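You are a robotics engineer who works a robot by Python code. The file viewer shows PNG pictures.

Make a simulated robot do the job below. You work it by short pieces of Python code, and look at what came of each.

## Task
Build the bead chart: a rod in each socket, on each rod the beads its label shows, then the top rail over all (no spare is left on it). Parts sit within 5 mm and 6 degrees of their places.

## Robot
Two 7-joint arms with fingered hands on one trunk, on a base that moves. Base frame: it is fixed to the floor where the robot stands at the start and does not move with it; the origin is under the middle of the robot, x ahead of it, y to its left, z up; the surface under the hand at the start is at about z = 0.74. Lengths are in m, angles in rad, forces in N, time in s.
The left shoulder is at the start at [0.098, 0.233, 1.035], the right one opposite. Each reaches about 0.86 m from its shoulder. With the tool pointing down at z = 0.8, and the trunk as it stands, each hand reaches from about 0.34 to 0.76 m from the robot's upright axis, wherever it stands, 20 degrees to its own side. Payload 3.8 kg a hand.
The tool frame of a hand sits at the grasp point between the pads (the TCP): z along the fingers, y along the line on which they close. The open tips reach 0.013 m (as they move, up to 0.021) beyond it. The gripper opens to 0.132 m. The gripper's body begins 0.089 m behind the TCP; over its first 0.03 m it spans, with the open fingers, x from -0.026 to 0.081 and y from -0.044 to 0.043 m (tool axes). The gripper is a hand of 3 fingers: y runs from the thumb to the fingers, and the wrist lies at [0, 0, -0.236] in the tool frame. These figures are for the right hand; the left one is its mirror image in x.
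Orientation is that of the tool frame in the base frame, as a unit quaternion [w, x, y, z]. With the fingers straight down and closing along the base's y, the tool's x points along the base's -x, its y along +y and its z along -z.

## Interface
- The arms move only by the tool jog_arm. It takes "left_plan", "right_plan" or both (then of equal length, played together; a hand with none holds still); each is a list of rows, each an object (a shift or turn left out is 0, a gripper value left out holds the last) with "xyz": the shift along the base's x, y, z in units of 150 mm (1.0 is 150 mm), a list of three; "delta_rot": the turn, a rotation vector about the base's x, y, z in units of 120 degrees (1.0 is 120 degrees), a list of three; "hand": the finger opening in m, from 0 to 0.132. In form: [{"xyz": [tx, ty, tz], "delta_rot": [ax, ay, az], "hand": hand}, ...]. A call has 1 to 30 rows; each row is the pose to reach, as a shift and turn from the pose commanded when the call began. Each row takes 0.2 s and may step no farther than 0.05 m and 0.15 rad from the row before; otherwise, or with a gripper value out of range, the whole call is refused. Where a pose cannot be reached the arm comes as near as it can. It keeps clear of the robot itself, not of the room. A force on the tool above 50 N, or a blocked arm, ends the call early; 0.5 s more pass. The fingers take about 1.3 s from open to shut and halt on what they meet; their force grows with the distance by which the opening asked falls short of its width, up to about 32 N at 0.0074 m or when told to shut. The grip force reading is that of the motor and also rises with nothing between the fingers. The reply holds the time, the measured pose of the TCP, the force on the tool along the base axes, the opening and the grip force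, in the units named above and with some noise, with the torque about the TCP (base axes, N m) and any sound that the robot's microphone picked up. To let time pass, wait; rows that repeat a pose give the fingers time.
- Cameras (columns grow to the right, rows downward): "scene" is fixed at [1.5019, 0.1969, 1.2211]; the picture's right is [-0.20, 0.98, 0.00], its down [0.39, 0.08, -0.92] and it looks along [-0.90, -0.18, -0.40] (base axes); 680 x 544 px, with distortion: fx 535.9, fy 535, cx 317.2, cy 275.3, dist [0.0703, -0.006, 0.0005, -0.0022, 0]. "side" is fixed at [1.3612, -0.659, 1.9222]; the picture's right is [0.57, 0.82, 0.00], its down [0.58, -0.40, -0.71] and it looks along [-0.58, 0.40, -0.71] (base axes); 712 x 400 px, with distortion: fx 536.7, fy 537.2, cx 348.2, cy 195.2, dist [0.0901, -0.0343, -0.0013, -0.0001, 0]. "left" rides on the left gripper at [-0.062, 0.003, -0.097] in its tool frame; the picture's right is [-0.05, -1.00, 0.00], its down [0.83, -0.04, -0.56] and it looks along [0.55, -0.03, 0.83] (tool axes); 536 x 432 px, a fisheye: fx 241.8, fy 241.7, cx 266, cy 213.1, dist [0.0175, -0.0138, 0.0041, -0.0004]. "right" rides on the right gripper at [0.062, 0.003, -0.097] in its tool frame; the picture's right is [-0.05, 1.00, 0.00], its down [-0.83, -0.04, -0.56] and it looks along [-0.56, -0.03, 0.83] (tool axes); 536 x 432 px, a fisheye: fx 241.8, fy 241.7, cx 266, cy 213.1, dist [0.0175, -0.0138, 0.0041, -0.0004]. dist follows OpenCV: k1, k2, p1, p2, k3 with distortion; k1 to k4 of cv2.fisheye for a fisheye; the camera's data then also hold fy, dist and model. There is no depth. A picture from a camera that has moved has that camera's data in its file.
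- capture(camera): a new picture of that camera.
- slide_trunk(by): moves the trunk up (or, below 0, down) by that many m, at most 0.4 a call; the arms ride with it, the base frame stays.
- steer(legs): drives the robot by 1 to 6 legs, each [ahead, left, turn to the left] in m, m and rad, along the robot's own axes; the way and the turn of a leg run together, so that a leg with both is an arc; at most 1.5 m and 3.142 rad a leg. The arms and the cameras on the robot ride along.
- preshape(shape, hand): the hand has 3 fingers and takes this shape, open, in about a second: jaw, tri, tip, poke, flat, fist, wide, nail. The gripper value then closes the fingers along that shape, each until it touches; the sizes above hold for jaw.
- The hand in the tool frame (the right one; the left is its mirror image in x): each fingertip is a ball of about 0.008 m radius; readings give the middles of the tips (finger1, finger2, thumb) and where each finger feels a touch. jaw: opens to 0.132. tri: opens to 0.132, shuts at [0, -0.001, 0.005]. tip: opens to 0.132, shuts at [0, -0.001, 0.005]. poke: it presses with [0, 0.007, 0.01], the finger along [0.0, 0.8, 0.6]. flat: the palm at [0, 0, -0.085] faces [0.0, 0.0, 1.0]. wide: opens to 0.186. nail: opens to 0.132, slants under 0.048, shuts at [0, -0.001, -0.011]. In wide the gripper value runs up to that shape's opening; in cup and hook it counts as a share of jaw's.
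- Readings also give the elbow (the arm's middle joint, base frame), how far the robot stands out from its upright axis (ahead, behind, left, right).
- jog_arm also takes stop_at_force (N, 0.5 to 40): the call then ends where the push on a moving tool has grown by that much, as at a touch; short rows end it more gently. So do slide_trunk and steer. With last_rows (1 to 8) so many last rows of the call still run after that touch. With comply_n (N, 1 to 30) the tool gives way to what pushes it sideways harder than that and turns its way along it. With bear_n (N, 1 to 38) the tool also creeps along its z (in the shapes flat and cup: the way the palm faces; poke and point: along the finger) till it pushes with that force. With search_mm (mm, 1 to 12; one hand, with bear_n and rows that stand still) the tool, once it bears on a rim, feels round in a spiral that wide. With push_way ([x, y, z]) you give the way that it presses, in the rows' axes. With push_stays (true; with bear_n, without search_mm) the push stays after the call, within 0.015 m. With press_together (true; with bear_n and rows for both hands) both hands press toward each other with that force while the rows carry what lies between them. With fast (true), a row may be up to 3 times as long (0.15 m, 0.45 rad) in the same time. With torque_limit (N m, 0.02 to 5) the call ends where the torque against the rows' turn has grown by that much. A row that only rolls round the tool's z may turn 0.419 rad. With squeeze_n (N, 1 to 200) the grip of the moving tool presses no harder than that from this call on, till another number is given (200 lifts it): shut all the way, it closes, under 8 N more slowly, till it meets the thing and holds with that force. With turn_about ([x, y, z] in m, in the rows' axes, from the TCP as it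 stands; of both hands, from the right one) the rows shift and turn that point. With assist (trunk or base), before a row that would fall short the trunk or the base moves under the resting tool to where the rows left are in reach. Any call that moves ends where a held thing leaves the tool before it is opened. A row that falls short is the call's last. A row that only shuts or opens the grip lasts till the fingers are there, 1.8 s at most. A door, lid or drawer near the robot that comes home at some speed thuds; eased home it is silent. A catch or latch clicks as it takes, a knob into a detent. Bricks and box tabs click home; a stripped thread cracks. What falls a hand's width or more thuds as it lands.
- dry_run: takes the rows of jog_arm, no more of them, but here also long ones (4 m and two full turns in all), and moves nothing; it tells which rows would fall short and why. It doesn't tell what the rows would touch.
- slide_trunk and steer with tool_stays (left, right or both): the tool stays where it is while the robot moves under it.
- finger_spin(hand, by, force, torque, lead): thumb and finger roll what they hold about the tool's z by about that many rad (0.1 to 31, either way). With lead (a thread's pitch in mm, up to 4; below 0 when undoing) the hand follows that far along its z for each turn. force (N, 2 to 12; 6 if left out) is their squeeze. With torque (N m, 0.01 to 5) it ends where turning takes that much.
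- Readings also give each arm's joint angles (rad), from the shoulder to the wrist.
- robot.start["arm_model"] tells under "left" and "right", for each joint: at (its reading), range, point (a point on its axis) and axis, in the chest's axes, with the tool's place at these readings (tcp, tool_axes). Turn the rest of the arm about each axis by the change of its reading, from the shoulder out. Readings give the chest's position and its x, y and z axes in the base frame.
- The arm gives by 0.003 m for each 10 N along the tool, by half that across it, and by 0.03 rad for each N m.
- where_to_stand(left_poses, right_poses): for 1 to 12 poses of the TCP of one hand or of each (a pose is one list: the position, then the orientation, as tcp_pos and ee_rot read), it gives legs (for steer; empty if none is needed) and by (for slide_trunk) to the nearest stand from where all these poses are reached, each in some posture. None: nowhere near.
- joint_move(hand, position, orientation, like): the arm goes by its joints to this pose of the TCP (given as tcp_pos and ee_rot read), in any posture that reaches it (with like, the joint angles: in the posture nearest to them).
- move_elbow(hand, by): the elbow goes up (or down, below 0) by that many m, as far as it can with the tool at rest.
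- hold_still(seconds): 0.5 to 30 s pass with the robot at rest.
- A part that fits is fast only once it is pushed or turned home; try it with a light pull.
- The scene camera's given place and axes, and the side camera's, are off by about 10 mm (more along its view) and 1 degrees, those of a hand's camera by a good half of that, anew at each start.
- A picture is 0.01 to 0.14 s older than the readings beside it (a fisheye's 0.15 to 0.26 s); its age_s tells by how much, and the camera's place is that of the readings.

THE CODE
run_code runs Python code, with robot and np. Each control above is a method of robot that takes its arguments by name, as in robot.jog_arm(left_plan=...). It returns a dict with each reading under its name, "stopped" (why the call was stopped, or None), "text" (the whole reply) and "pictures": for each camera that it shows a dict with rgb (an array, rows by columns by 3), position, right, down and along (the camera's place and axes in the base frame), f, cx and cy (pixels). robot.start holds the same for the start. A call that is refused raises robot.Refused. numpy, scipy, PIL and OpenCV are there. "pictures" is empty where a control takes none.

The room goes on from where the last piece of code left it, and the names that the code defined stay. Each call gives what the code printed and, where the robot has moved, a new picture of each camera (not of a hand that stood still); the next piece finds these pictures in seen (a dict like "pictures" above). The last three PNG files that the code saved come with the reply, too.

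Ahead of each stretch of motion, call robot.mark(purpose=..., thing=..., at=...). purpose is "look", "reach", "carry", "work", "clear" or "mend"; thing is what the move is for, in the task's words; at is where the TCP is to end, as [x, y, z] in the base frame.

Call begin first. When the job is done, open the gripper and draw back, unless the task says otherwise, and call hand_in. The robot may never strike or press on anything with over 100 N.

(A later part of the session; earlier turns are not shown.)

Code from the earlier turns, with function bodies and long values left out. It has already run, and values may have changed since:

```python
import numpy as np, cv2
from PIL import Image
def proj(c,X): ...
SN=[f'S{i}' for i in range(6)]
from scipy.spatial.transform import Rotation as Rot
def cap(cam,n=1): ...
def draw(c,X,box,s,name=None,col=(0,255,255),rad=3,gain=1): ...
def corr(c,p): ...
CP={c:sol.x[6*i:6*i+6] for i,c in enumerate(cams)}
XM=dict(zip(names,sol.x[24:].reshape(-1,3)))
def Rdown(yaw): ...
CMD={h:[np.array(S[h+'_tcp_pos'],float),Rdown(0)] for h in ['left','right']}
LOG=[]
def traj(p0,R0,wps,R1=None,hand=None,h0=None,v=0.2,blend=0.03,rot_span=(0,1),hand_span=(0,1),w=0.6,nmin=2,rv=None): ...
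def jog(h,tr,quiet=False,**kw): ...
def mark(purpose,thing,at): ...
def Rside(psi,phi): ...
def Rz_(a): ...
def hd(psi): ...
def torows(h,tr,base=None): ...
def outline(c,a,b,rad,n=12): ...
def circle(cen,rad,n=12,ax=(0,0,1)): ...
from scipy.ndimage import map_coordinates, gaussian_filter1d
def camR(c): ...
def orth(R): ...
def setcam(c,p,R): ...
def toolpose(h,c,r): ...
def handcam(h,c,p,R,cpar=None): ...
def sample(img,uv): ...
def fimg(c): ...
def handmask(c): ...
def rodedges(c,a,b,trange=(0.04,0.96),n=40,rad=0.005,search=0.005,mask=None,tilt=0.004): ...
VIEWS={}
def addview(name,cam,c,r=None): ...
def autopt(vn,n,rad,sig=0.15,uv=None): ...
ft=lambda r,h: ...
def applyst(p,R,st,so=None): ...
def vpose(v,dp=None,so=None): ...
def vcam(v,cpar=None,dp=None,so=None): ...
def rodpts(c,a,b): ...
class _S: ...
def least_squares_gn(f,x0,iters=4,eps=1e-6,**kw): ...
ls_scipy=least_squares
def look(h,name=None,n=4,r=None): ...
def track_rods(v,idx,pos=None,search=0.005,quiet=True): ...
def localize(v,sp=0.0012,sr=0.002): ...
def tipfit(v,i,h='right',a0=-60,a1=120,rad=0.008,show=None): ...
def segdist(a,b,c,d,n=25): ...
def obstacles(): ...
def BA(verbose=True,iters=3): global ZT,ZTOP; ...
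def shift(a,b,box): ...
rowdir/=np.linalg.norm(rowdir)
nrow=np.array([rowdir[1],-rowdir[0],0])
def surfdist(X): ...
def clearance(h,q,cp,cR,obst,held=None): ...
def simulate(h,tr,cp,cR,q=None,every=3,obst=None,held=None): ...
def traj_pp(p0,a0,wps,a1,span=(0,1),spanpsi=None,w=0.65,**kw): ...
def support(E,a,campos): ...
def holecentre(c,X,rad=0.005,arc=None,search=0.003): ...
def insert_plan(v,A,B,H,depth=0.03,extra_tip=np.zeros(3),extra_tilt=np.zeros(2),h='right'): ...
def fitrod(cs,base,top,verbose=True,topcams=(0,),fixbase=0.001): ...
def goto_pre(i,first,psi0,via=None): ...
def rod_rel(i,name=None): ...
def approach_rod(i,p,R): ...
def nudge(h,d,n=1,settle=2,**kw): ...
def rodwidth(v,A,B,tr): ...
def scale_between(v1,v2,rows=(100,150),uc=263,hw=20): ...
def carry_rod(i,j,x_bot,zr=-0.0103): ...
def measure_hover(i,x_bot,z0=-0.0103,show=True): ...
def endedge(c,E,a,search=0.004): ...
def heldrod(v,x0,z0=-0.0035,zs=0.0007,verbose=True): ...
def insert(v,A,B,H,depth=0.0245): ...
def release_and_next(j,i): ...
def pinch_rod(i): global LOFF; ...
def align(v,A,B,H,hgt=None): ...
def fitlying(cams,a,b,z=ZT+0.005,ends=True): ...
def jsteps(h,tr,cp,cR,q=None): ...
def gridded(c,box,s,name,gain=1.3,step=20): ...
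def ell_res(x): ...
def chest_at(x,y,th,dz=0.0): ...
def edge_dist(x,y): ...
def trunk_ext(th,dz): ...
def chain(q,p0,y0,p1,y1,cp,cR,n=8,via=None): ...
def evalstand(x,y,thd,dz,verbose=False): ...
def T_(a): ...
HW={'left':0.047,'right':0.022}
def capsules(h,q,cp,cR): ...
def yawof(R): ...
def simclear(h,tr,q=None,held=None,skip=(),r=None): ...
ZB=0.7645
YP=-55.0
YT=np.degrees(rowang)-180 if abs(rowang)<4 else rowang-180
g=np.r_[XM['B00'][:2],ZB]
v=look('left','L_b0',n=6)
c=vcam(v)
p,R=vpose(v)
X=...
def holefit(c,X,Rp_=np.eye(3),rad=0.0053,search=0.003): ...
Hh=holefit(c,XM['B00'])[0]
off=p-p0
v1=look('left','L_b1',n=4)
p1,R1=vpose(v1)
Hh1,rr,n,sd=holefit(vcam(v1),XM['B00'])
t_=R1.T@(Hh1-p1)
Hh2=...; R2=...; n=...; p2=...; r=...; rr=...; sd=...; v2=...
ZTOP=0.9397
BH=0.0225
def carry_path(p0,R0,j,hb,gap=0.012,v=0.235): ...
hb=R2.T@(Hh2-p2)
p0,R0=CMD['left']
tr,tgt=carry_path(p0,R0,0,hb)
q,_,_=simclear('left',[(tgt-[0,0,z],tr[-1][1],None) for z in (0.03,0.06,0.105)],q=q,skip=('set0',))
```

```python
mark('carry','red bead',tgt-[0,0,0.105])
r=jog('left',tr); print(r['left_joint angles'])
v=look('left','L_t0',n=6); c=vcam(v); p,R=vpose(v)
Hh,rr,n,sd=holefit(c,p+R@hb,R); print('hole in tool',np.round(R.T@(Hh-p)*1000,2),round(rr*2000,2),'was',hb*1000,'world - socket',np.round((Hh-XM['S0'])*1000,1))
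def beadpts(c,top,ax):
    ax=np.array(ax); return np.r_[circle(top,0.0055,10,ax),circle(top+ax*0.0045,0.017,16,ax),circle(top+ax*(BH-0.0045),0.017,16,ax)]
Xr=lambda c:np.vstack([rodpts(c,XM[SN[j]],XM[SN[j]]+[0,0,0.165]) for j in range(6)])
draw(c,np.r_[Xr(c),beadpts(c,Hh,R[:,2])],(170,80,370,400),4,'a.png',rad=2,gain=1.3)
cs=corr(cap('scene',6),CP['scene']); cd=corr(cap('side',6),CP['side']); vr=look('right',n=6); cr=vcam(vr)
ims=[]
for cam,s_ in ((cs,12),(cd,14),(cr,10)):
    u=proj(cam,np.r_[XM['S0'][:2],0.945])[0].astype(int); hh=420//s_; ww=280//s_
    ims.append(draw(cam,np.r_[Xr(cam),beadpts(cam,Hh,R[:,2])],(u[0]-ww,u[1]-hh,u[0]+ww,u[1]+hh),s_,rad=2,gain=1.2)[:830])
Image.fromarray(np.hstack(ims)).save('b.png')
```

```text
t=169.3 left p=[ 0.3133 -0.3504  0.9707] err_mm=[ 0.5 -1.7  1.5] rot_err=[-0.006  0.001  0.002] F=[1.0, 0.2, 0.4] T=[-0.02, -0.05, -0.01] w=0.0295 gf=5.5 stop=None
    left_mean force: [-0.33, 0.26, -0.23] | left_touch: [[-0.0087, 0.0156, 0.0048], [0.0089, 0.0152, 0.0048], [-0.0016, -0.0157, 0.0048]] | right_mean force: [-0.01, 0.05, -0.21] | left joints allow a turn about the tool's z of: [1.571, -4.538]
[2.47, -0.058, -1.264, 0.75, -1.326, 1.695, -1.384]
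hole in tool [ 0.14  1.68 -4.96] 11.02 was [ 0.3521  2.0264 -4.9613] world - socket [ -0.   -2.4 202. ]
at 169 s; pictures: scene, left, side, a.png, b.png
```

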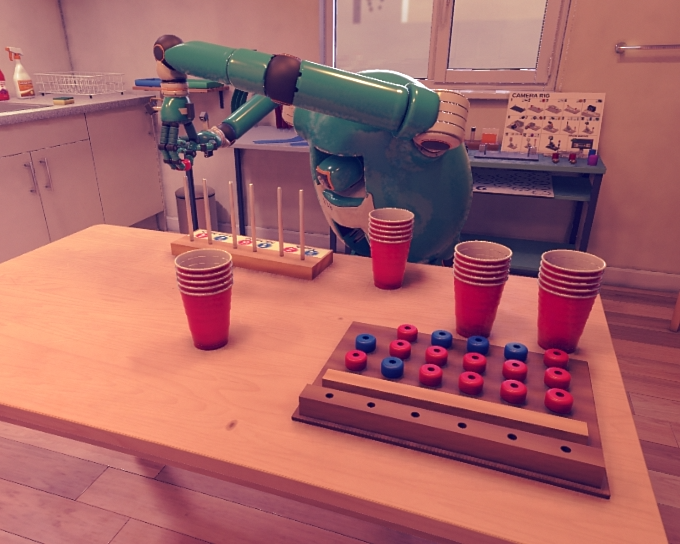

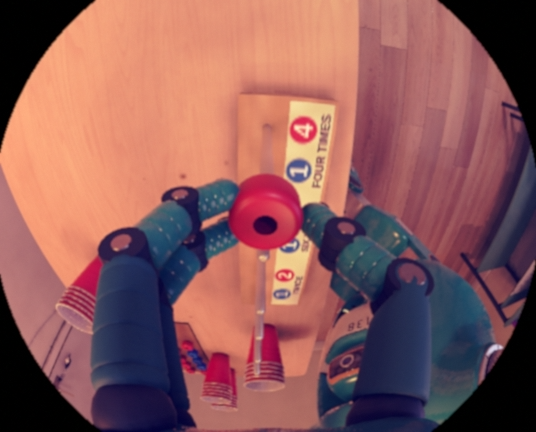

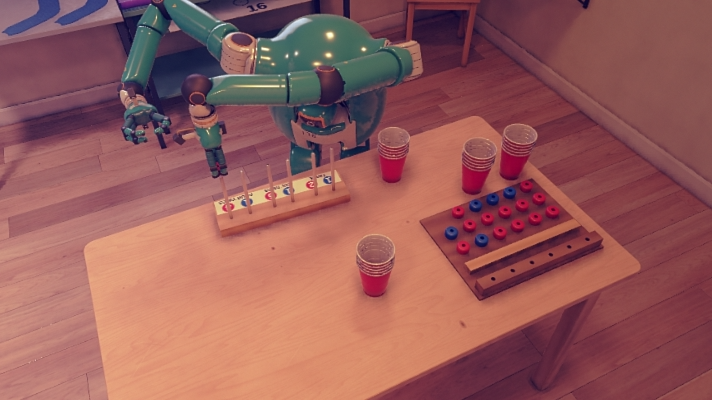

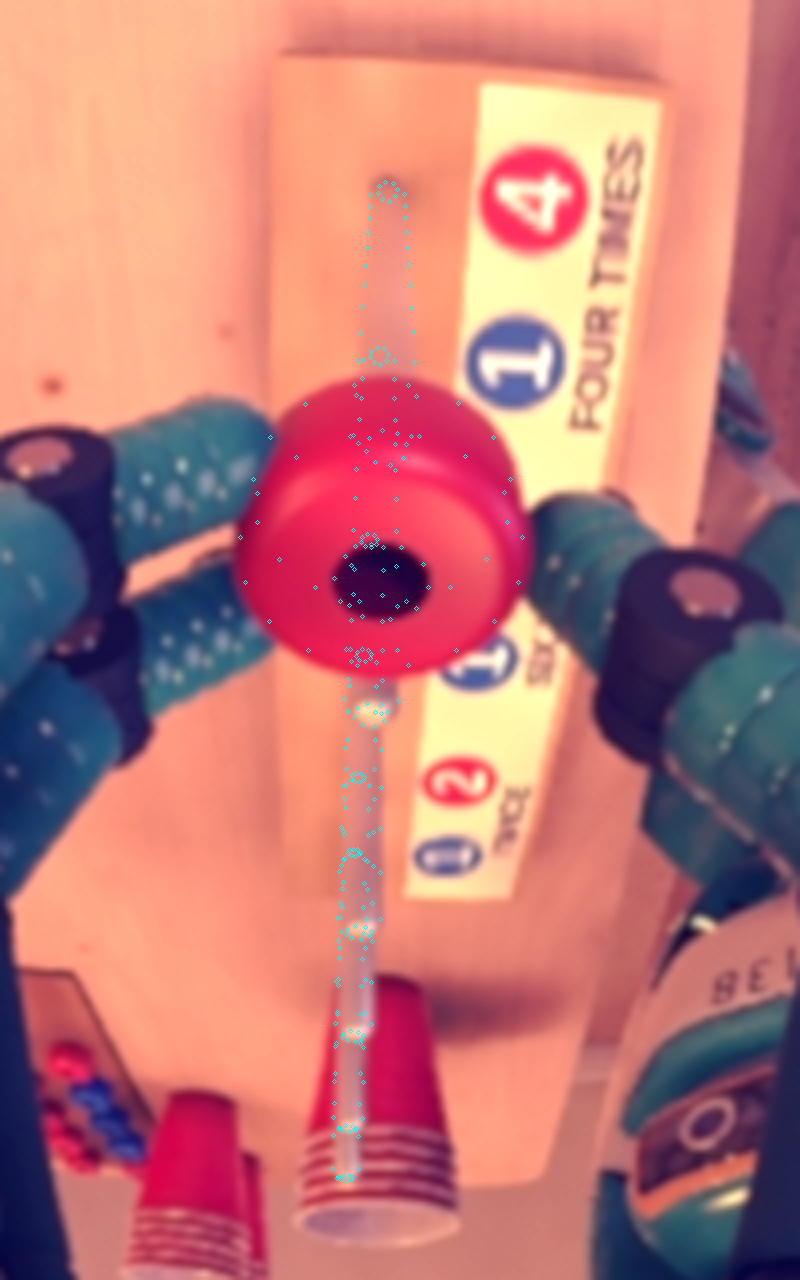

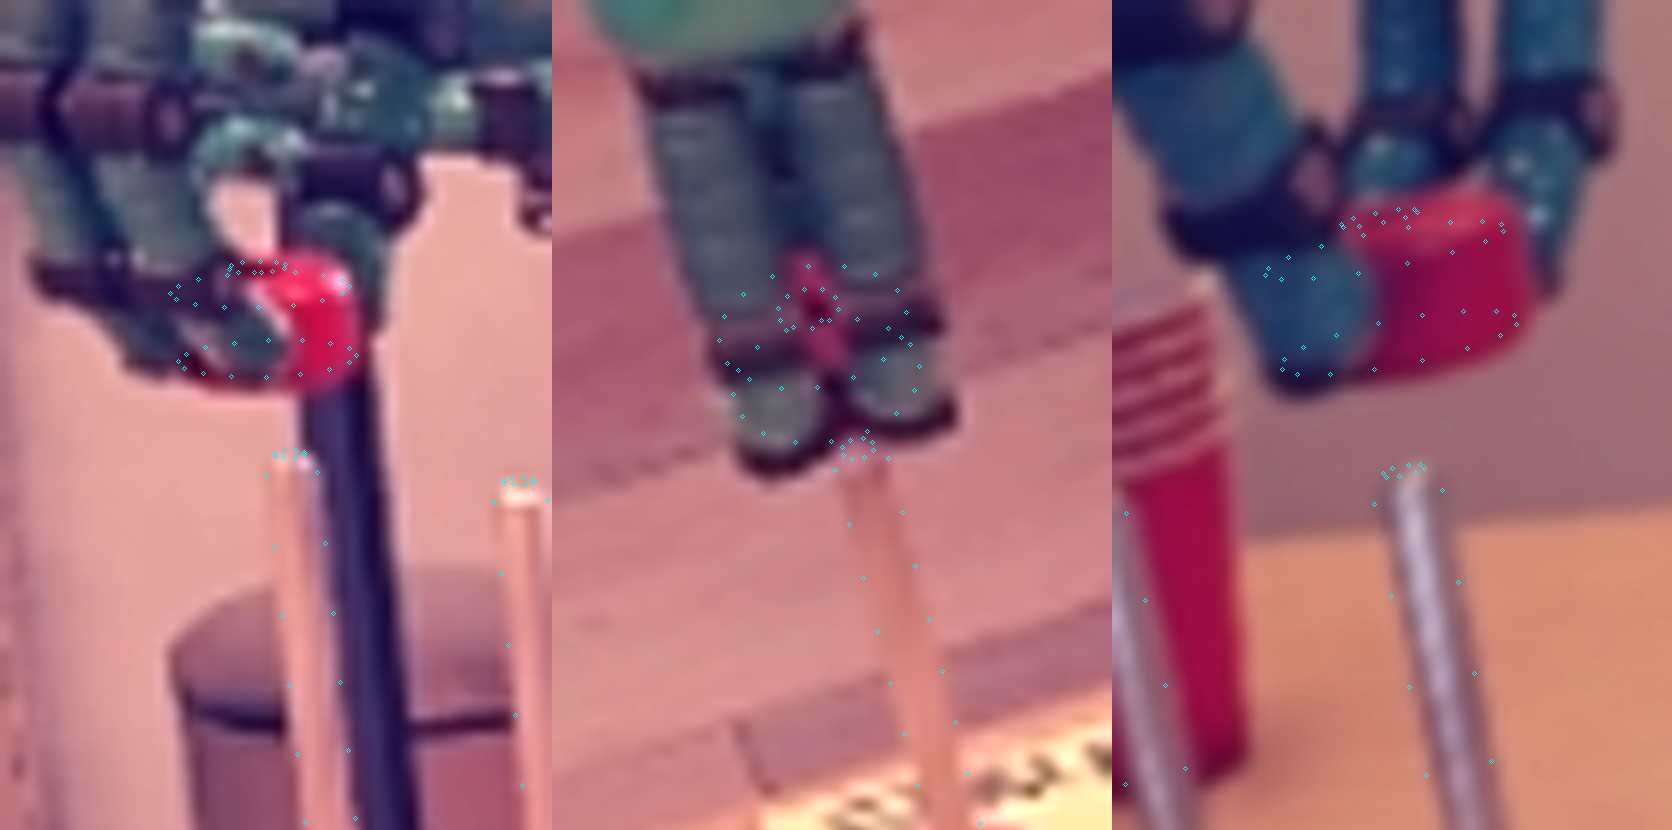

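```python
STACK={j:[] for j in range(6)}
def thread(j,d,ptool,hb,n_below):
    """d: xy correction; ptool: measured TCP"""
    p0,R0=CMD['left']; off=ptool-p0
    zend=max(ZTOP-0.075, 0.7746+0.024*(n_below+1)+0.002+hb[2])   # TCP height
    q0=p0+np.r_[d,0]; zs=[ptool[2]-0.003,ptool[2]-0.008]+list(np.linspace(ptool[2]-0.008,zend,int(np.ceil((ptool[2]-0.008-zend)/0.015))+1)[1:])
    tr=[(np.r_[(p0[:2]+np.array(d)*(0.85 if k==0 else 1)),z-off[2]],R0,None) for k,z in enumerate(zs)]
    r=jog('left',tr,stop_at_force=2.5); return r,zend
hb=R.T@(Hh-p)
r,zend=thread(0,np.array([0.0,0.0029]),p,hb,0); print(zend)
v5=look('left',n=5); c5=vcam(v5); p5,R5=vpose(v5)
H5,rr,n,sd=holefit(c5,p5+R5@hb,R5); print(None if H5 is None else (np.round(R5.T@(H5-p5)*1000,2),np.round((H5-XM['S0'])*1000,1)))
cs=corr(cap('scene',6),CP['scene']); cd=corr(cap('side',6),CP['side']); vr=look('right',n=6); cr=vcam(vr)
Image.fromarray(np.hstack([draw(cr,None,(160,110,240,230),8,gain=1.4),draw(cs,None,(150,140,230,260),8,gain=1.2)])).save('a.png')
```

```text
t=174.0 left p=[ 0.3124 -0.3463  0.8637] err_mm=[-0.4 -0.5  1.3] rot_err=[-0.006  0.001  0.002] F=[0.2, 0.6, 0.4] T=[-0.02, -0.02, 0.03] w=0.0279 gf=5.5 stop=None
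    left_touch: [[-0.0088, 0.0161, 0.0045], [0.0089, 0.0157, 0.005], [-0.0015, -0.0164, 0.0046]] | left joints allow a turn about the tool's z of: [1.571, -4.363]
0.8647
(array([-0.12,  1.97, -4.96]), array([-0.8,  1.7, 93.9]))
at 174 s; pictures: scene, right, left, side, a.png
```

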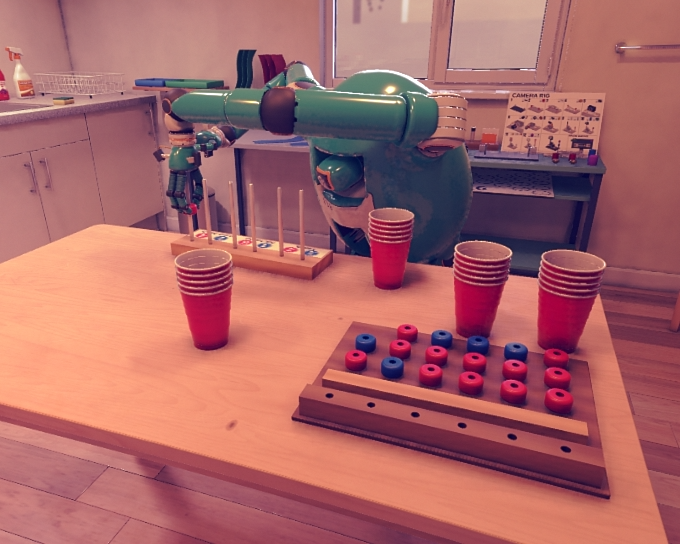

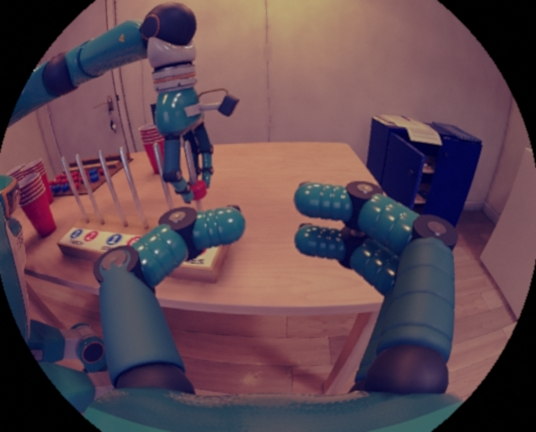

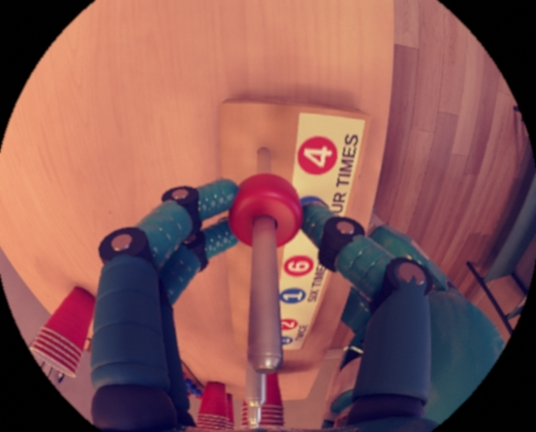

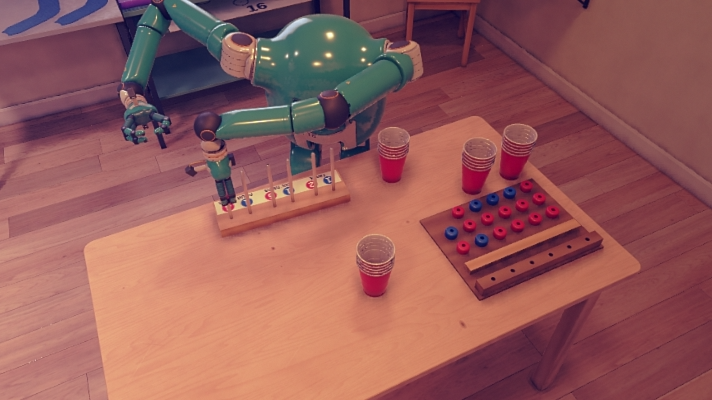

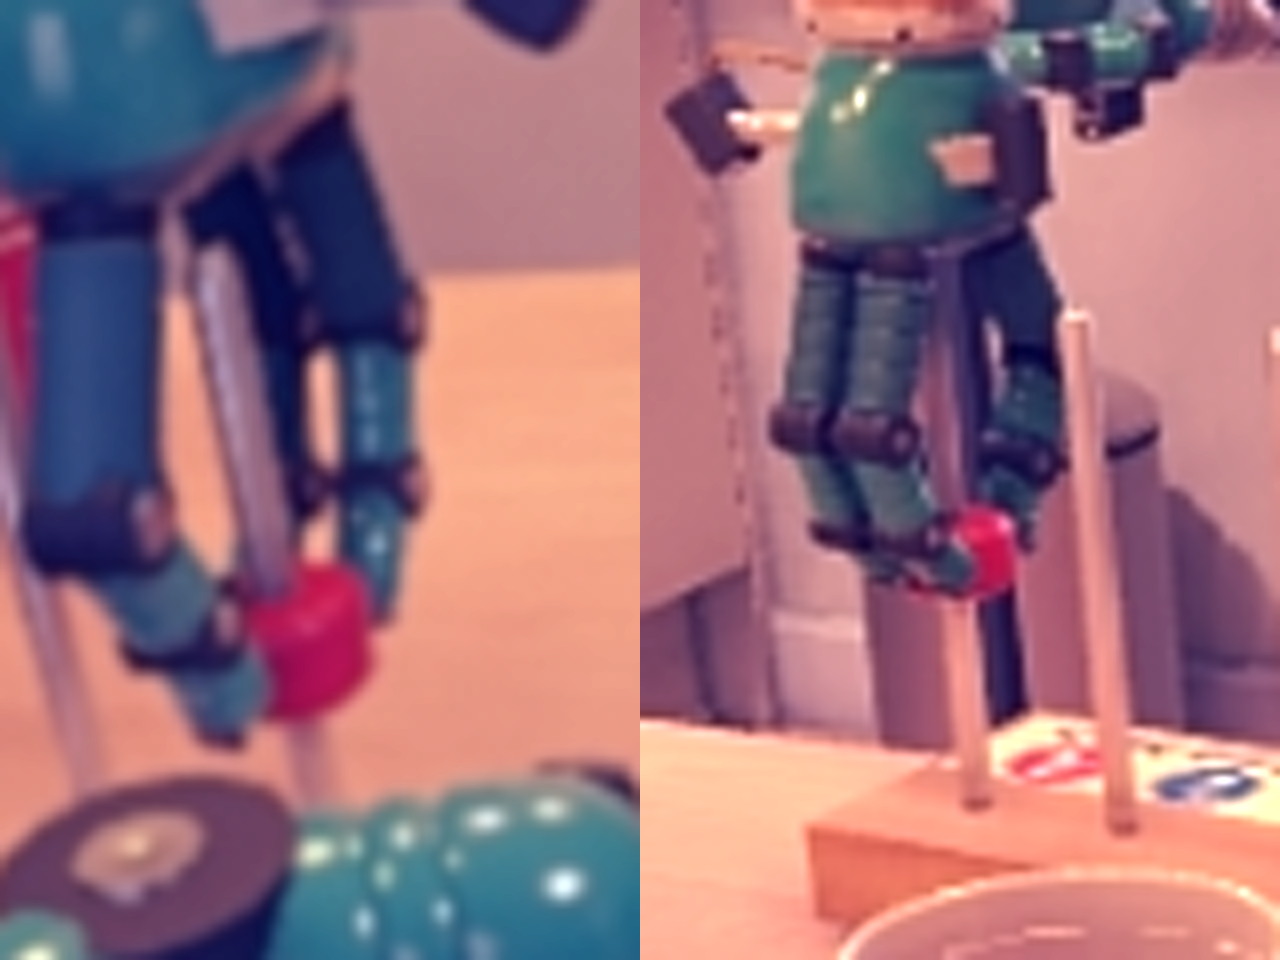

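```python
s0=XM['S0']
for nm,cam,tr_ in (('right',cr,(0.62,0.95)),('scene',cs,(0.05,0.38)),('left',c5,(0.62,0.95))):
    E=rodedges(cam,s0,s0+[0,0,0.165],trange=tr_,n=20,search=0.005,tilt=0.008)
    sdir=np.cross([0,0,1],s0-cam['position']); sdir/=np.linalg.norm(sdir)
    if E is not None: print(nm,len(E),'dir',np.round(sdir,2),'offsets',np.round(E[:,4]*1000,1),'t',np.round(E[[0,-1],2],2),'w',np.round(np.median(E[:,3])*1000,1))
E=rodedges(cr,XM['S2'],XM['S2']+[0,0,0.165],trange=(0.5,0.95),n=12); print('S2 right',np.round(E[:,4]*1000,1))
draw(c5,rodpts(c5,s0,s0+[0,0,0.165]),(220,130,310,400),4,'a.png',rad=2,gain=1.3);
```

```text
right 16 dir [-0.24  0.97  0.  ] offsets [-0.4 -0.4 -0.3 -0.3 -0.3 -0.2 -0.3 -0.3 -0.1 -0.3 -0.2 -0.3 -0.  -0.  -0.   0.2] t [0.67 0.95] w 11.3
scene 20 dir [ 0.41 -0.91  0.  ] offsets [-0.3 -0.1 -0.4 -0.8  0.  -0.7 -0.2 -0.5 -0.5 -0.4 -0.3 -0.5 -0.7 -0.8 -0.7 -0.8 -0.9 -0.7 -0.6 -0.6] t [0.05 0.38] w 10.6
left 20 dir [-0.97  0.23  0.  ] offsets [0.9 1.  1.1 1.2 1.1 1.2 1.2 1.3 1.4 1.4 1.4 1.4 1.4 1.5 1.5 1.6 1.6 1.7 1.7 1.7] t [0.62 0.95] w 9.8
S2 right [-1.3 -1.  -1.1 -1.1 -0.9 -0.9 -1.6 -1.7]
at 174 s; pictures: a.png
```

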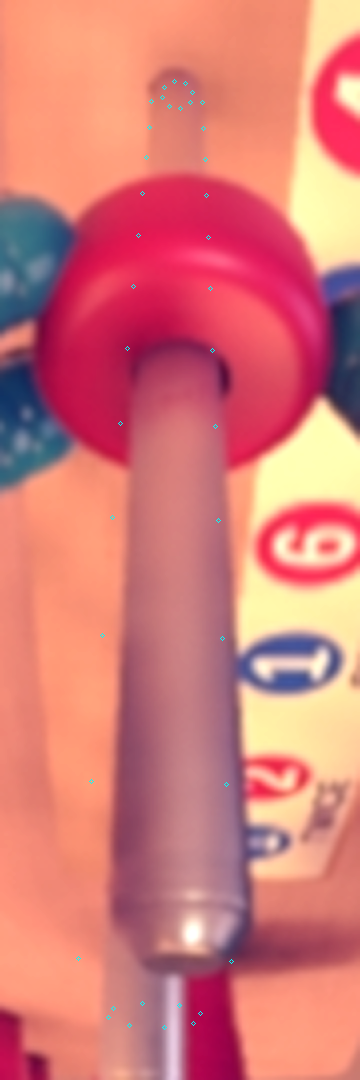

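```python
OPEN=0.049; BH=0.0235; ZB=0.7648
LEFTB=[f'B{a}{b}' for a in range(3) for b in range(6) if (a,b)!=(0,0)]
BOFF=np.array([0.0007,0.0009])
def reach_path(p0,R0,j,b,yaw=YP,v=0.24,tilt=None,extra=None):
    Rg=Rdown(np.radians(yaw)); Rg=Rg if tilt is None else Rot.from_rotvec(tilt).as_matrix()@Rg
    g=np.r_[XM[b][:2]+BOFF,ZB]-Rg@np.array([0,0.0012,0])
    top=np.r_[p0[:2],0.985]
    wps=[top,top+0.08*nrow+0.025*rowdir,np.array([0.61,0.0 if j>=4 else -0.03,0.95])]; bl=[0.016,0.04,0.08]
    if g[1]>0.22: wps+=[np.array([max(g[0]-0.02,0.74),min(g[1]-0.05,0.24),0.87])]; bl+=[0.06]
    if extra is not None: wps+=extra; bl+=[0.03]*len(extra)
    wps+=[g+[0,0,0.065],g]; bl+=[0.025]
    tr=traj(p0,R0,wps,Rg,v=v,blend=bl,rot_span=(0.17,0.8))
    # ease the last centimetres
    k=next(i for i,t in enumerate(tr) if np.linalg.norm(t[0][:2]-g[:2])<0.0015 and t[0][2]-g[2]<0.045)
    tr=tr[:k]+[(g+[0,0,z],Rg,None) for z in (0.034,0.017,0.005,0,0) if z<tr[k-1][0][2]-g[2]-0.008]
    for i in range(len(tr)-1):
        if np.linalg.norm(tr[i+1][0]-tr[i][0])>0.0495: tr.insert(i+1,((tr[i][0]+tr[i+1][0])/2,tr[i+1][1],None))
    return [(p0,R0,OPEN)]+[(p,R,OPEN) for p,R,_ in tr],g
def go_next(j,b,name,sim=True,**kw):
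    p0,R0=CMD['left']; tr,g=reach_path(p0,R0,j,b,**kw); HW['left']=OPEN
    if sim:
        q,worst,e_=simclear('left',tr); 
        assert e_<0.002 and all(d>0.012 for on,(d,n,k) in worst.items() if on.startswith('cup')) and all(d>0.003 for on,(d,n,k) in worst.items()), worst
    mark('clear','bead',np.r_[p0[:2],0.985]); jog('left',tr[:1],quiet=True)
    mark('reach',name,g); r=jog('left',tr[1:]); assert not r['stopped']
    return r
def grip_bead(b):
    v1=look('left',n=3); p1,R1=vpose(v1); H1,rr,n,sd=holefit(vcam(v1),XM[b]+np.r_[BOFF,0]); t_=R1.T@(H1-p1)
    print('bead in tool',np.round(t_*1000,1),round(rr*2000,2),n,round(sd,2),'map err',np.round((H1-XM[b])[:2]*1000,1))
    assert n>25 and abs(t_[0])<0.0035 and abs(t_[1]-0.0012)<0.004 and abs(p1[2]-ZB)<0.003
    p0,R0=CMD['left']; r=jog('left',[(p0,R0,0.0)],squeeze_n=8,quiet=True)
    v2=look('left',n=3); p2,R2=vpose(v2); H2,rr,n,sd=holefit(vcam(v2),p2+R2@np.r_[0,0.0017,t_[2]],R2); hb=R2.T@(H2-p2)
    print('held',np.round(hb*1000,1),round(rr*2000,2),'w',r['left_grip_width'],'gf',r['left_grip_force'],r.get('left_touch'))
    assert r.get('left_touch') and all(t is not None for t in r['left_touch']) and 0.024<r['left_grip_width']<0.036
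    LEFTB.remove(b); return hb
STACK[0].append('B00')
r=go_next(0,'B01','red bead')
hb=grip_bead('B01')
cs=corr(cap('scene',4),CP['scene']); draw(cs,None,(160,160,340,290),6,'a.png',gain=1.1);
```

```text
sim 25 rows err 0.0002 margin (0.27, 4, 18) step 0.23 [('set0', (0.001, 'body', 0)), ('table', (0.01, 'f1b', 23)), ('set1', (0.012, 'brk', 0)), ('cupB', (0.039, 'brk', 20)), ('set2', (0.07, 'thb', 7))] elbow [0.58 0.45 1.14]
Traceback (most recent call last):
  File "code120", line 37, in <module>
    r=go_next(0,'B01','red bead')
  File "code120", line 23, in go_next
    assert e_<0.002 and all(d>0.012 for on,(d,n,k) in worst.items() if on.startswith('cup')) and all(d>0.003 for on,(d,n,k) in worst.items()), worst
           ^^^^^^^^^^^^^^^^^^^^^^^^^^^^^^^^^^^^^^^^^^^^^^^^^^^^^^^^^^^^^^^^^^^^^^^^^^^^^^^^^^^^^^^^^^^^^^^^^^^^^^^^^^^^^^^^^^^^^^^^^^^^^^^^^^
AssertionError: {'set5': (0.102, 'upper', 0), 'set0': (0.001, 'body', 0), 'set1': (0.012, 'brk', 0), 'cupA': (0.118, 'upper', 20), 'set2': (0.07, 'thb', 7), 'set3': (0.094, 'tha', 9), 'set4': (0.111, 'tha', 10), 'cupD': (0.088, 'f1b', 12), 'cupB': (0.039, 'brk', 20), 'table': (0.01, 'f1b', 23)}
at 174 s; pictures: none, as the robot has not moved
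```

```python
def go_next(j,b,name,sim=True,**kw):
    p0,R0=CMD['left']; tr,g=reach_path(p0,R0,j,b,**kw); HW['left']=OPEN
    if sim:
        q,worst,e_=simclear('left',tr[2:])
        assert e_<0.002 and all(d>0.012 for on,(d,n,k) in worst.items() if on.startswith('cup')) and all(d>0.003 for on,(d,n,k) in worst.items()), worst
    mark('clear','bead',np.r_[p0[:2],0.985]); jog('left',tr[:1],quiet=True)
    mark('reach',name,g); r=jog('left',tr[1:]); assert not r['stopped']
    return r
r=go_next(0,'B01','red bead')
hb=grip_bead('B01')
cs=corr(cap('scene',4),CP['scene']); draw(cs,None,(160,160,340,290),6,'a.png',gain=1.1);
```

```text
sim 23 rows err 0.0002 margin (0.27, 4, 16) step 0.23 [('table', (0.01, 'f1b', 21)), ('set0', (0.017, 'f1b', 0)), ('cupB', (0.039, 'brk', 18)), ('set1', (0.044, 'thb', 3)), ('set2', (0.07, 'thb', 5))] elbow [0.58 0.45 1.14]
t=180.3 left p=[0.667  0.2015 0.7649] err_mm=[-0.6  1.3  0.1] rot_err=[-0.008  0.002 -0.002] F=[-0.3, -0.3, 0.1] T=[0.0, -0.01, -0.01] w=0.0484 gf=0.1 stop=None
    left joints allow a turn about the tool's z of: [1.745, -4.189]
bead in tool [-2.2  0.5 -5.7] 10.72 36 0.04 map err [ 1.1 -0.3]
held [-0.9  1.9 -5.7] 10.98 w 0.0269 gf 5.5 [[-0.0094, 0.0175, 0.0065], [0.0083, 0.0152, 0.0064], [-0.0017, -0.0159, 0.0044]]
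at 182 s; pictures: scene, left, side, a.png
```

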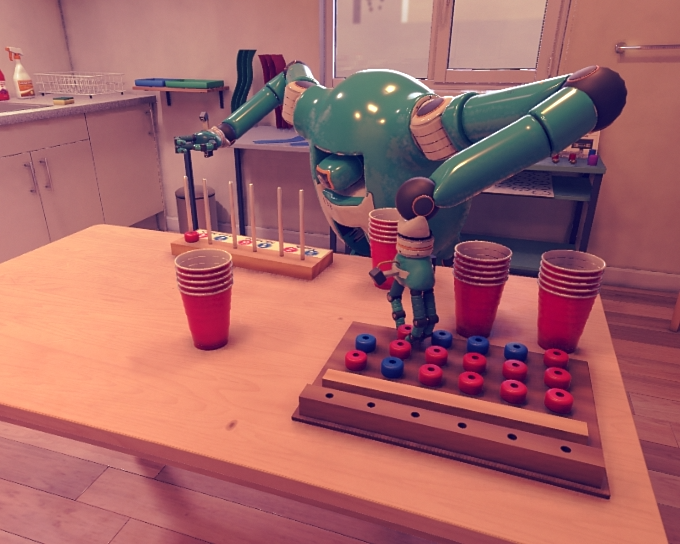

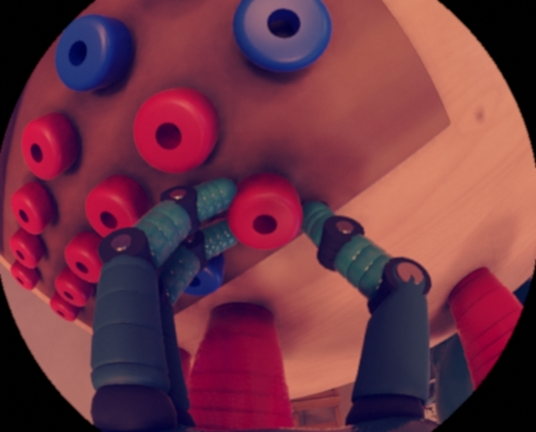

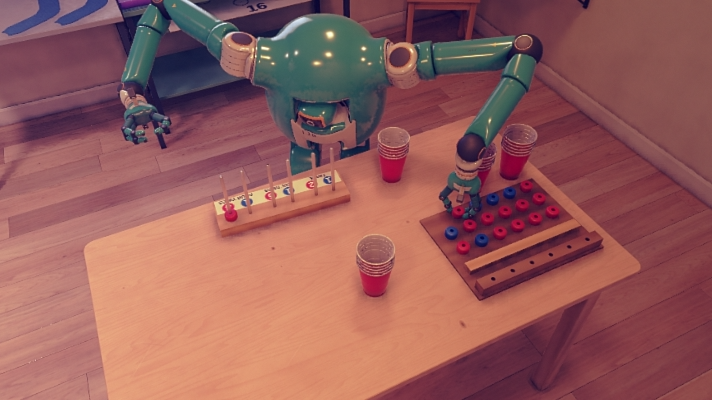

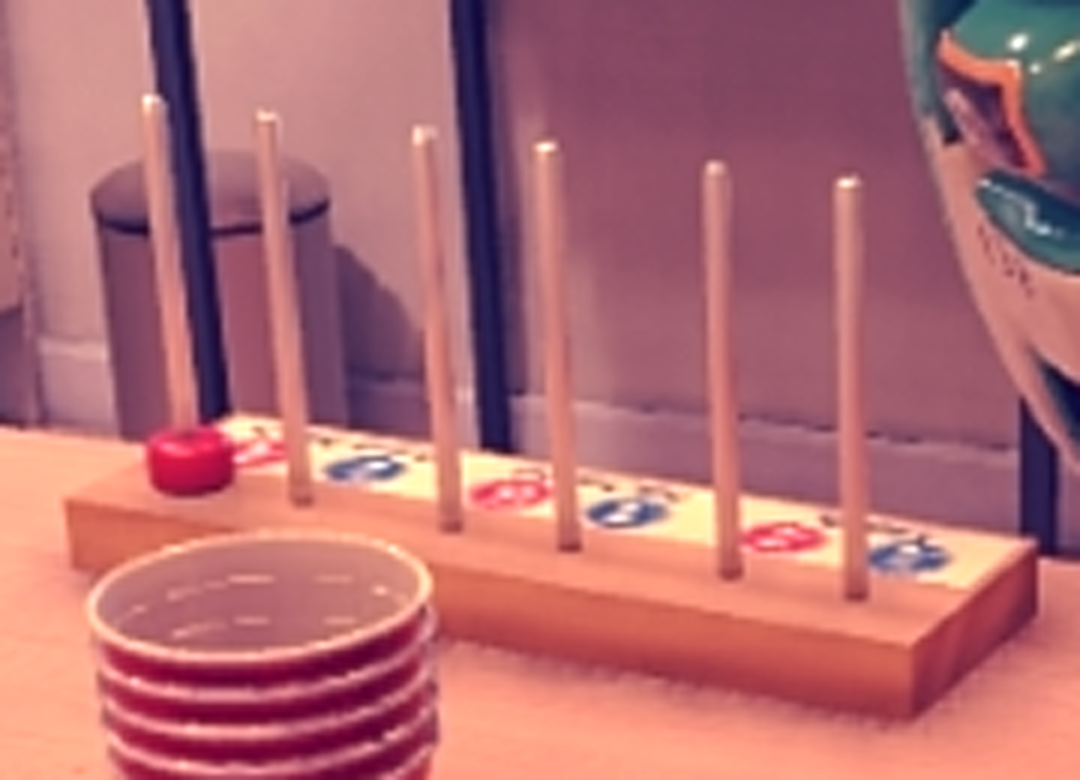

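```python
print([ (k,[x for x in l[3] if 'sound' in x]) for k,l in enumerate(LOG) if any('sound' in x for x in l[3])])
def rodoffs(js=range(6),n=4):
    cams={'scene':corr(cap('scene',n),CP['scene']),'side':corr(cap('side',n),CP['side']),'right':vcam(look('right',n=n))}; out={}
    for j in js:
        s=XM[SN[j]]; t0=max(0.55,(0.024*len(STACK[j])+0.008)/0.165)
        for nm,cam in cams.items():
            E=rodedges(cam,s,s+[0,0,0.165],trange=(min(t0,0.9),0.965),n=12,search=0.004,tilt=0.002)
            if E is not None and len(E)>=5 and 0.009<np.median(E[:,3])<0.012: out[(j,nm)]=np.median(E[:,4])
    return out,cams
o,cams=rodoffs()
for nm in cams: print(nm,[None if (j,nm) not in o else round(o[(j,nm)]*1000,1) for j in range(6)])
ROFF0=o
def carry_bead(j,hb,name,sim=True):
    p0,R0=CMD['left']; tr,tgt=carry_path(p0,R0,j,hb); HW['left']=0.03
    if sim:
        q,worst,e_=simclear('left',tr,held=(np.array([0,0,0.0]),np.array([0,0,0.001]),0.018))
        assert e_<0.002 and all(d>0.012 for on,(d,n,k) in worst.items() if on.startswith('cup')) and all(d>0.003 for on,(d,n,k) in worst.items()), worst
    mark('carry',name,tgt-[0,0,0.105]); r=jog('left',tr); assert not r['stopped']; return r
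def hover_meas(j,hb,show=True):
    v=look('left',n=5); c=vcam(v); p,R=vpose(v); s=XM[SN[j]]
    Hh,rr,n,sd=holefit(c,p+R@hb,R); hb2=R.T@(Hh-p); bot=Hh+R[:,2]*BH; d=(s-bot)[:2]+[0.0001,0.0004]
    t0=(0.024*len(STACK[j])+0.012)/0.165; lat=None
    if t0<0.55:
        E=rodedges(c,s,s+[0,0,0.165],trange=(t0,0.75),n=16,search=0.003,tilt=0.003)
        if E is not None: lat=(len(E),np.round(np.median(E[:,4])*1000,1),np.round(np.median(E[:,2]),2),np.round(np.median(E[:,3])*1000,1))
    print('hole',np.round(hb2*1000,1),round(rr*2000,2),n,'gap',round((bot[2]-ZTOP)*1000,1),'corr',np.round(d*1000,1),'shaft',lat)
    if show: draw(c,np.r_[Xr(c),beadpts(c,Hh,R[:,2])],(200,10,340,330),3,'a.png',rad=2,gain=1.3)
    assert n>25 and np.abs(hb2-hb).max()<0.002 and 0.0104<2*rr<0.0116
    return d,p,hb2
r=carry_bead(0,hb,'red bead'); d,p,hb=hover_meas(0,hb)
```

```text
[]
scene [np.float64(0.2), np.float64(-0.0), np.float64(0.1), np.float64(4.6), None, None]
side [np.float64(0.4), np.float64(-0.1), np.float64(0.3), np.float64(0.0), np.float64(0.3), np.float64(0.9)]
right [np.float64(-0.8), np.float64(-1.9), np.float64(-1.1), np.float64(-1.8), np.float64(-1.8), np.float64(-2.6)]
sim 21 rows err 0.0002 margin (0.26, 4, 2) step 0.23 [('set0', (0.006, 'held', 18)), ('table', (0.019, 'held', 0)), ('cupB', (0.039, 'brk', 0)), ('set1', (0.047, 'thb', 15)), ('set2', (0.07, 'tha', 13))] elbow [ 0.41 -0.07  1.16]
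t=186.0 left p=[ 0.3127 -0.3464  0.9679] err_mm=[-0.5  1.1 -1.6] rot_err=[-0.007 -0.001 -0.   ] F=[0.4, -0.5, 0.3] T=[-0.01, -0.01, 0.0] w=0.0275 gf=5.6 stop=None
    left_mean force: [-0.12, 0.38, -0.41] | left_touch: [[-0.0088, 0.0175, 0.0051], [0.0089, 0.0149, 0.0052], [-0.0026, -0.0154, 0.0039]] | right_mean force: [0.05, 0.45, -0.08] | left joints allow a turn about the tool's z of: [1.571, -4.538]
hole [-1.   2.4 -5.7] 11.03 36 gap 11.1 corr [ 0.1 -0.1] shaft (14, np.float64(-1.3), np.float64(0.5), np.float64(10.0))
at 186 s; pictures: scene, left, side, a.png
```

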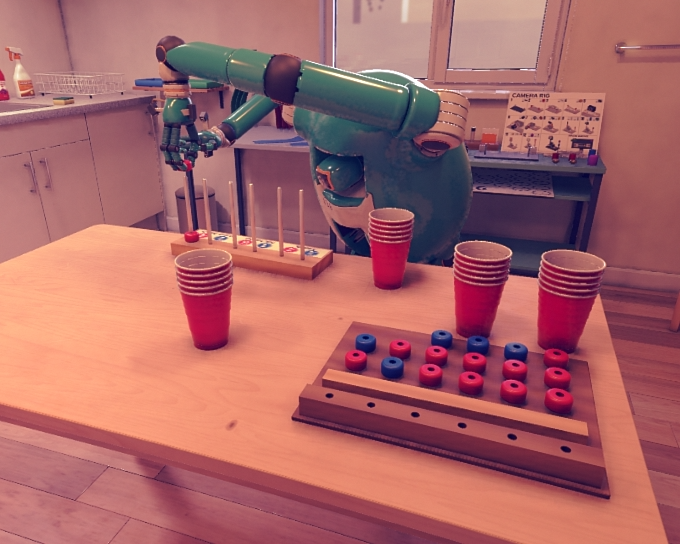

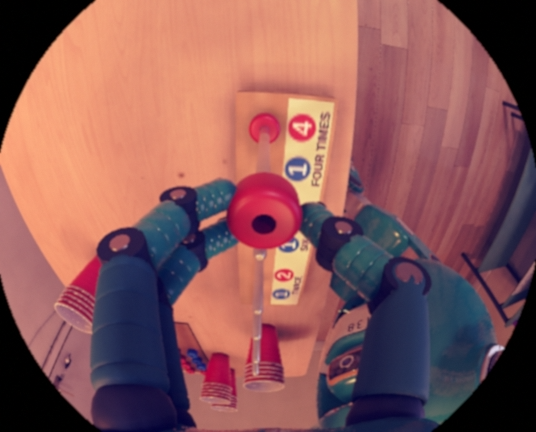

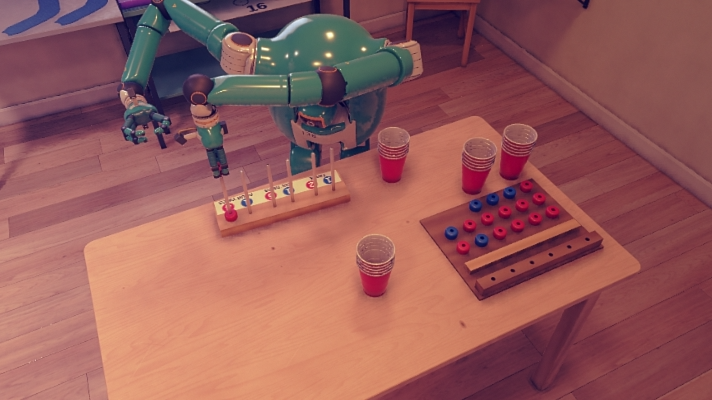

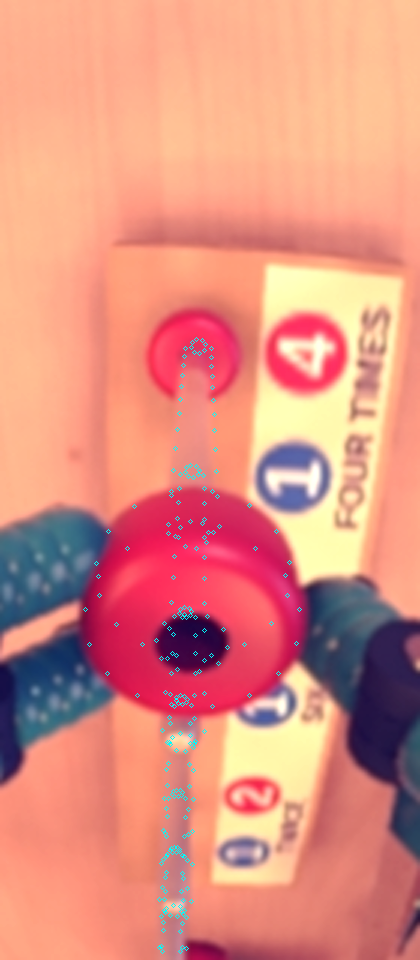

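```python
BM=np.array([0.018,0.024,0.005])   # radius, height, fillet
def bead_surface(top,ax,bm):
    Rr,hh,ff=bm; e1=np.cross(ax,[0,1,0.]); e1/=np.linalg.norm(e1); e2=np.cross(ax,e1)
    return e1,e2
def bead_support(top,ax,bm,N):
    """support value of the rounded cylinder in unit directions N"""
    Rr,hh,ff=bm; c0=top+ax*hh/2; na=N@ax; nr=np.sqrt(np.maximum(1-na**2,0))
    return N@c0+(Rr-ff)*nr+(hh/2-ff)*np.abs(na)+ff
def bead_edges(cc,top,ax,bm,sr=0.002,nang=48):
    o=cc['position']; d=(top+ax*bm[1]/2-o); L=np.linalg.norm(d); d/=L; u=np.cross(d,[0,1,0.]); u/=np.linalg.norm(u); w=np.cross(d,u); img=cc['rgb'].astype(np.float32); out=[]
    for a in np.linspace(0,2*np.pi,nang,endpoint=False):
        m=np.cos(a)*u+np.sin(a)*w; ts=np.linspace(0,0.4,400); N=np.cos(ts)[:,None]*m-np.sin(ts)[:,None]*d
        fv=bead_support(top,ax,bm,N)-N@o; t=np.interp(0,-fv,ts); n=np.cos(t)*m-np.sin(t)*d
        na=n@ax; rd=n-na*ax; rd/=np.linalg.norm(rd); X=top+ax*bm[1]/2+(bm[0]-bm[2])*rd+(bm[1]/2-bm[2])*np.sign(na)*ax+bm[2]*n
        if abs(na)<0.12: continue
        off=np.arange(-sr-0.001,sr+0.001,0.00005); uv=proj(cc,X+off[:,None]*n); pr=sample(img,uv); ch=pr/(pr.sum(1,keepdims=True)+20)*255
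        px=np.linalg.norm(uv[-1]-uv[0])/len(off)
        g=np.linalg.norm(gaussian_filter1d(pr,0.5/px,axis=0,order=1),axis=1)/px; k=20+g[20:-20].argmax()
        if g[k]<7 or k in (20,len(off)-21): continue
        ww=np.clip(g-0.6*g[k],0,None)*(np.abs(off-off[k])<0.001); e_=(ww*off).sum()/ww.sum()
        out.append((n,X+e_*n,g[k]))
    return out
def beadfit(v,top0,fit_model=False,ax0=None,verbose=True,name=None):
    cc=handcam(v['cam'],v['c'],np.zeros(3),np.eye(3)); o=cc['position']
    ax0=np.array([0,0,1.]) if ax0 is None else ax0; x=np.r_[top0,ax0[:2]]; bm=BM.copy()
    for it in range(3):
        ax=np.r_[x[3:5],1]; ax/=np.linalg.norm(ax); Rb=Rot.from_rotvec(np.cross([0,0,1],ax)).as_matrix()
        Hh,rr,n,sd=holefit(cc,x[:3],Rb,search=0.003 if it==0 else 0.0015); dh=(Hh-o)/np.linalg.norm(Hh-o)
        if it==0: x[:3]=Hh
        E=bead_edges(cc,x[:3],ax,bm,sr=0.002 if it==0 else 0.001)
        N=np.array([e[0] for e in E]); Xe=np.array([e[1] for e in E]); D=(Xe-o)/np.linalg.norm(Xe-o,axis=1,keepdims=True); N=N-D*(N*D).sum(1,keepdims=True); N/=np.linalg.norm(N,axis=1,keepdims=True)
        def f(y):
            ax=np.r_[y[3:5],1]; ax/=np.linalg.norm(ax); b_=y[5:8] if fit_model else bm
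            r=[(bead_support(y[:3],ax,b_,N)-N@o)/0.00015,np.cross(dh,y[:3]-o)/0.00005,[(y[2]-top0[2])/(0.0001 if fit_model else 0.0008)],(y[3:5]-ax0[:2])/(0.003 if fit_model else 0.08)]
            return np.concatenate(r)
        s=ls_scipy(f,np.r_[x,bm] if fit_model else x,loss='soft_l1',x_scale=[0.001]*3+[0.03]*2+([0.001]*3 if fit_model else [])); x=s.x[:5]
        if fit_model: bm=s.x[5:8]
    ax=np.r_[x[3:5],1]; ax/=np.linalg.norm(ax)
    if verbose: print('bead top',np.round(x[:3]*1000,2),'tilt',np.round(np.degrees(x[3:5]),1),'bottom',np.round((x[:3]+ax*bm[1])*1000,2),'hole',round(rr*2000,2),'n',len(E),'rms',round(np.median(np.abs(s.fun[:len(E)]))*0.15,3),np.round(bm*1000,2) if fit_model else '')
    if name: draw(cc,Xe,(215,160,320,265),7,name,rad=3,gain=1.3)
    return x[:3],ax,bm
for nm in ('L_b1',):
    v_=VIEWS[nm]; p_,R_=vpose(v_); t0_=R_.T@(np.r_[XM['B00'][:2]+0.0005,0.7705]-p_); _,_,bm=beadfit(v_,t0_,True,ax0=R_.T@[0,0,-1.],name='b.png')
BM=bm
beadfit(VIEWS['L_t0'],np.array([0.0001,0.0017,-0.005])); beadfit(v2,np.array([0.0004,0.002,-0.005]))
v=look('left',n=5); beadfit(v,hb,name='a.png');
```

```text
bead top [-0.24  1.33 -5.21] tilt [ 0.2 -0.1] bottom [-0.16  1.29 16.94] hole 10.93 n 36 rms 0.092 [17.53 22.16  4.46]
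bead top [-0.16  1.7  -5.4 ] tilt [-0.3 -0.4] bottom [-0.26  1.56 16.75] hole 10.98 n 39 rms 0.093 
bead top [-0.26  2.05 -5.8 ] tilt [ 0.5 -1. ] bottom [-0.07  1.68 16.35] hole 10.85 n 38 rms 0.084 
bead top [-1.4   2.37 -6.3 ] tilt [-0.1 -0. ] bottom [-1.43  2.36 15.86] hole 10.96 n 39 rms 0.087
at 186 s; pictures: b.png, a.png
```

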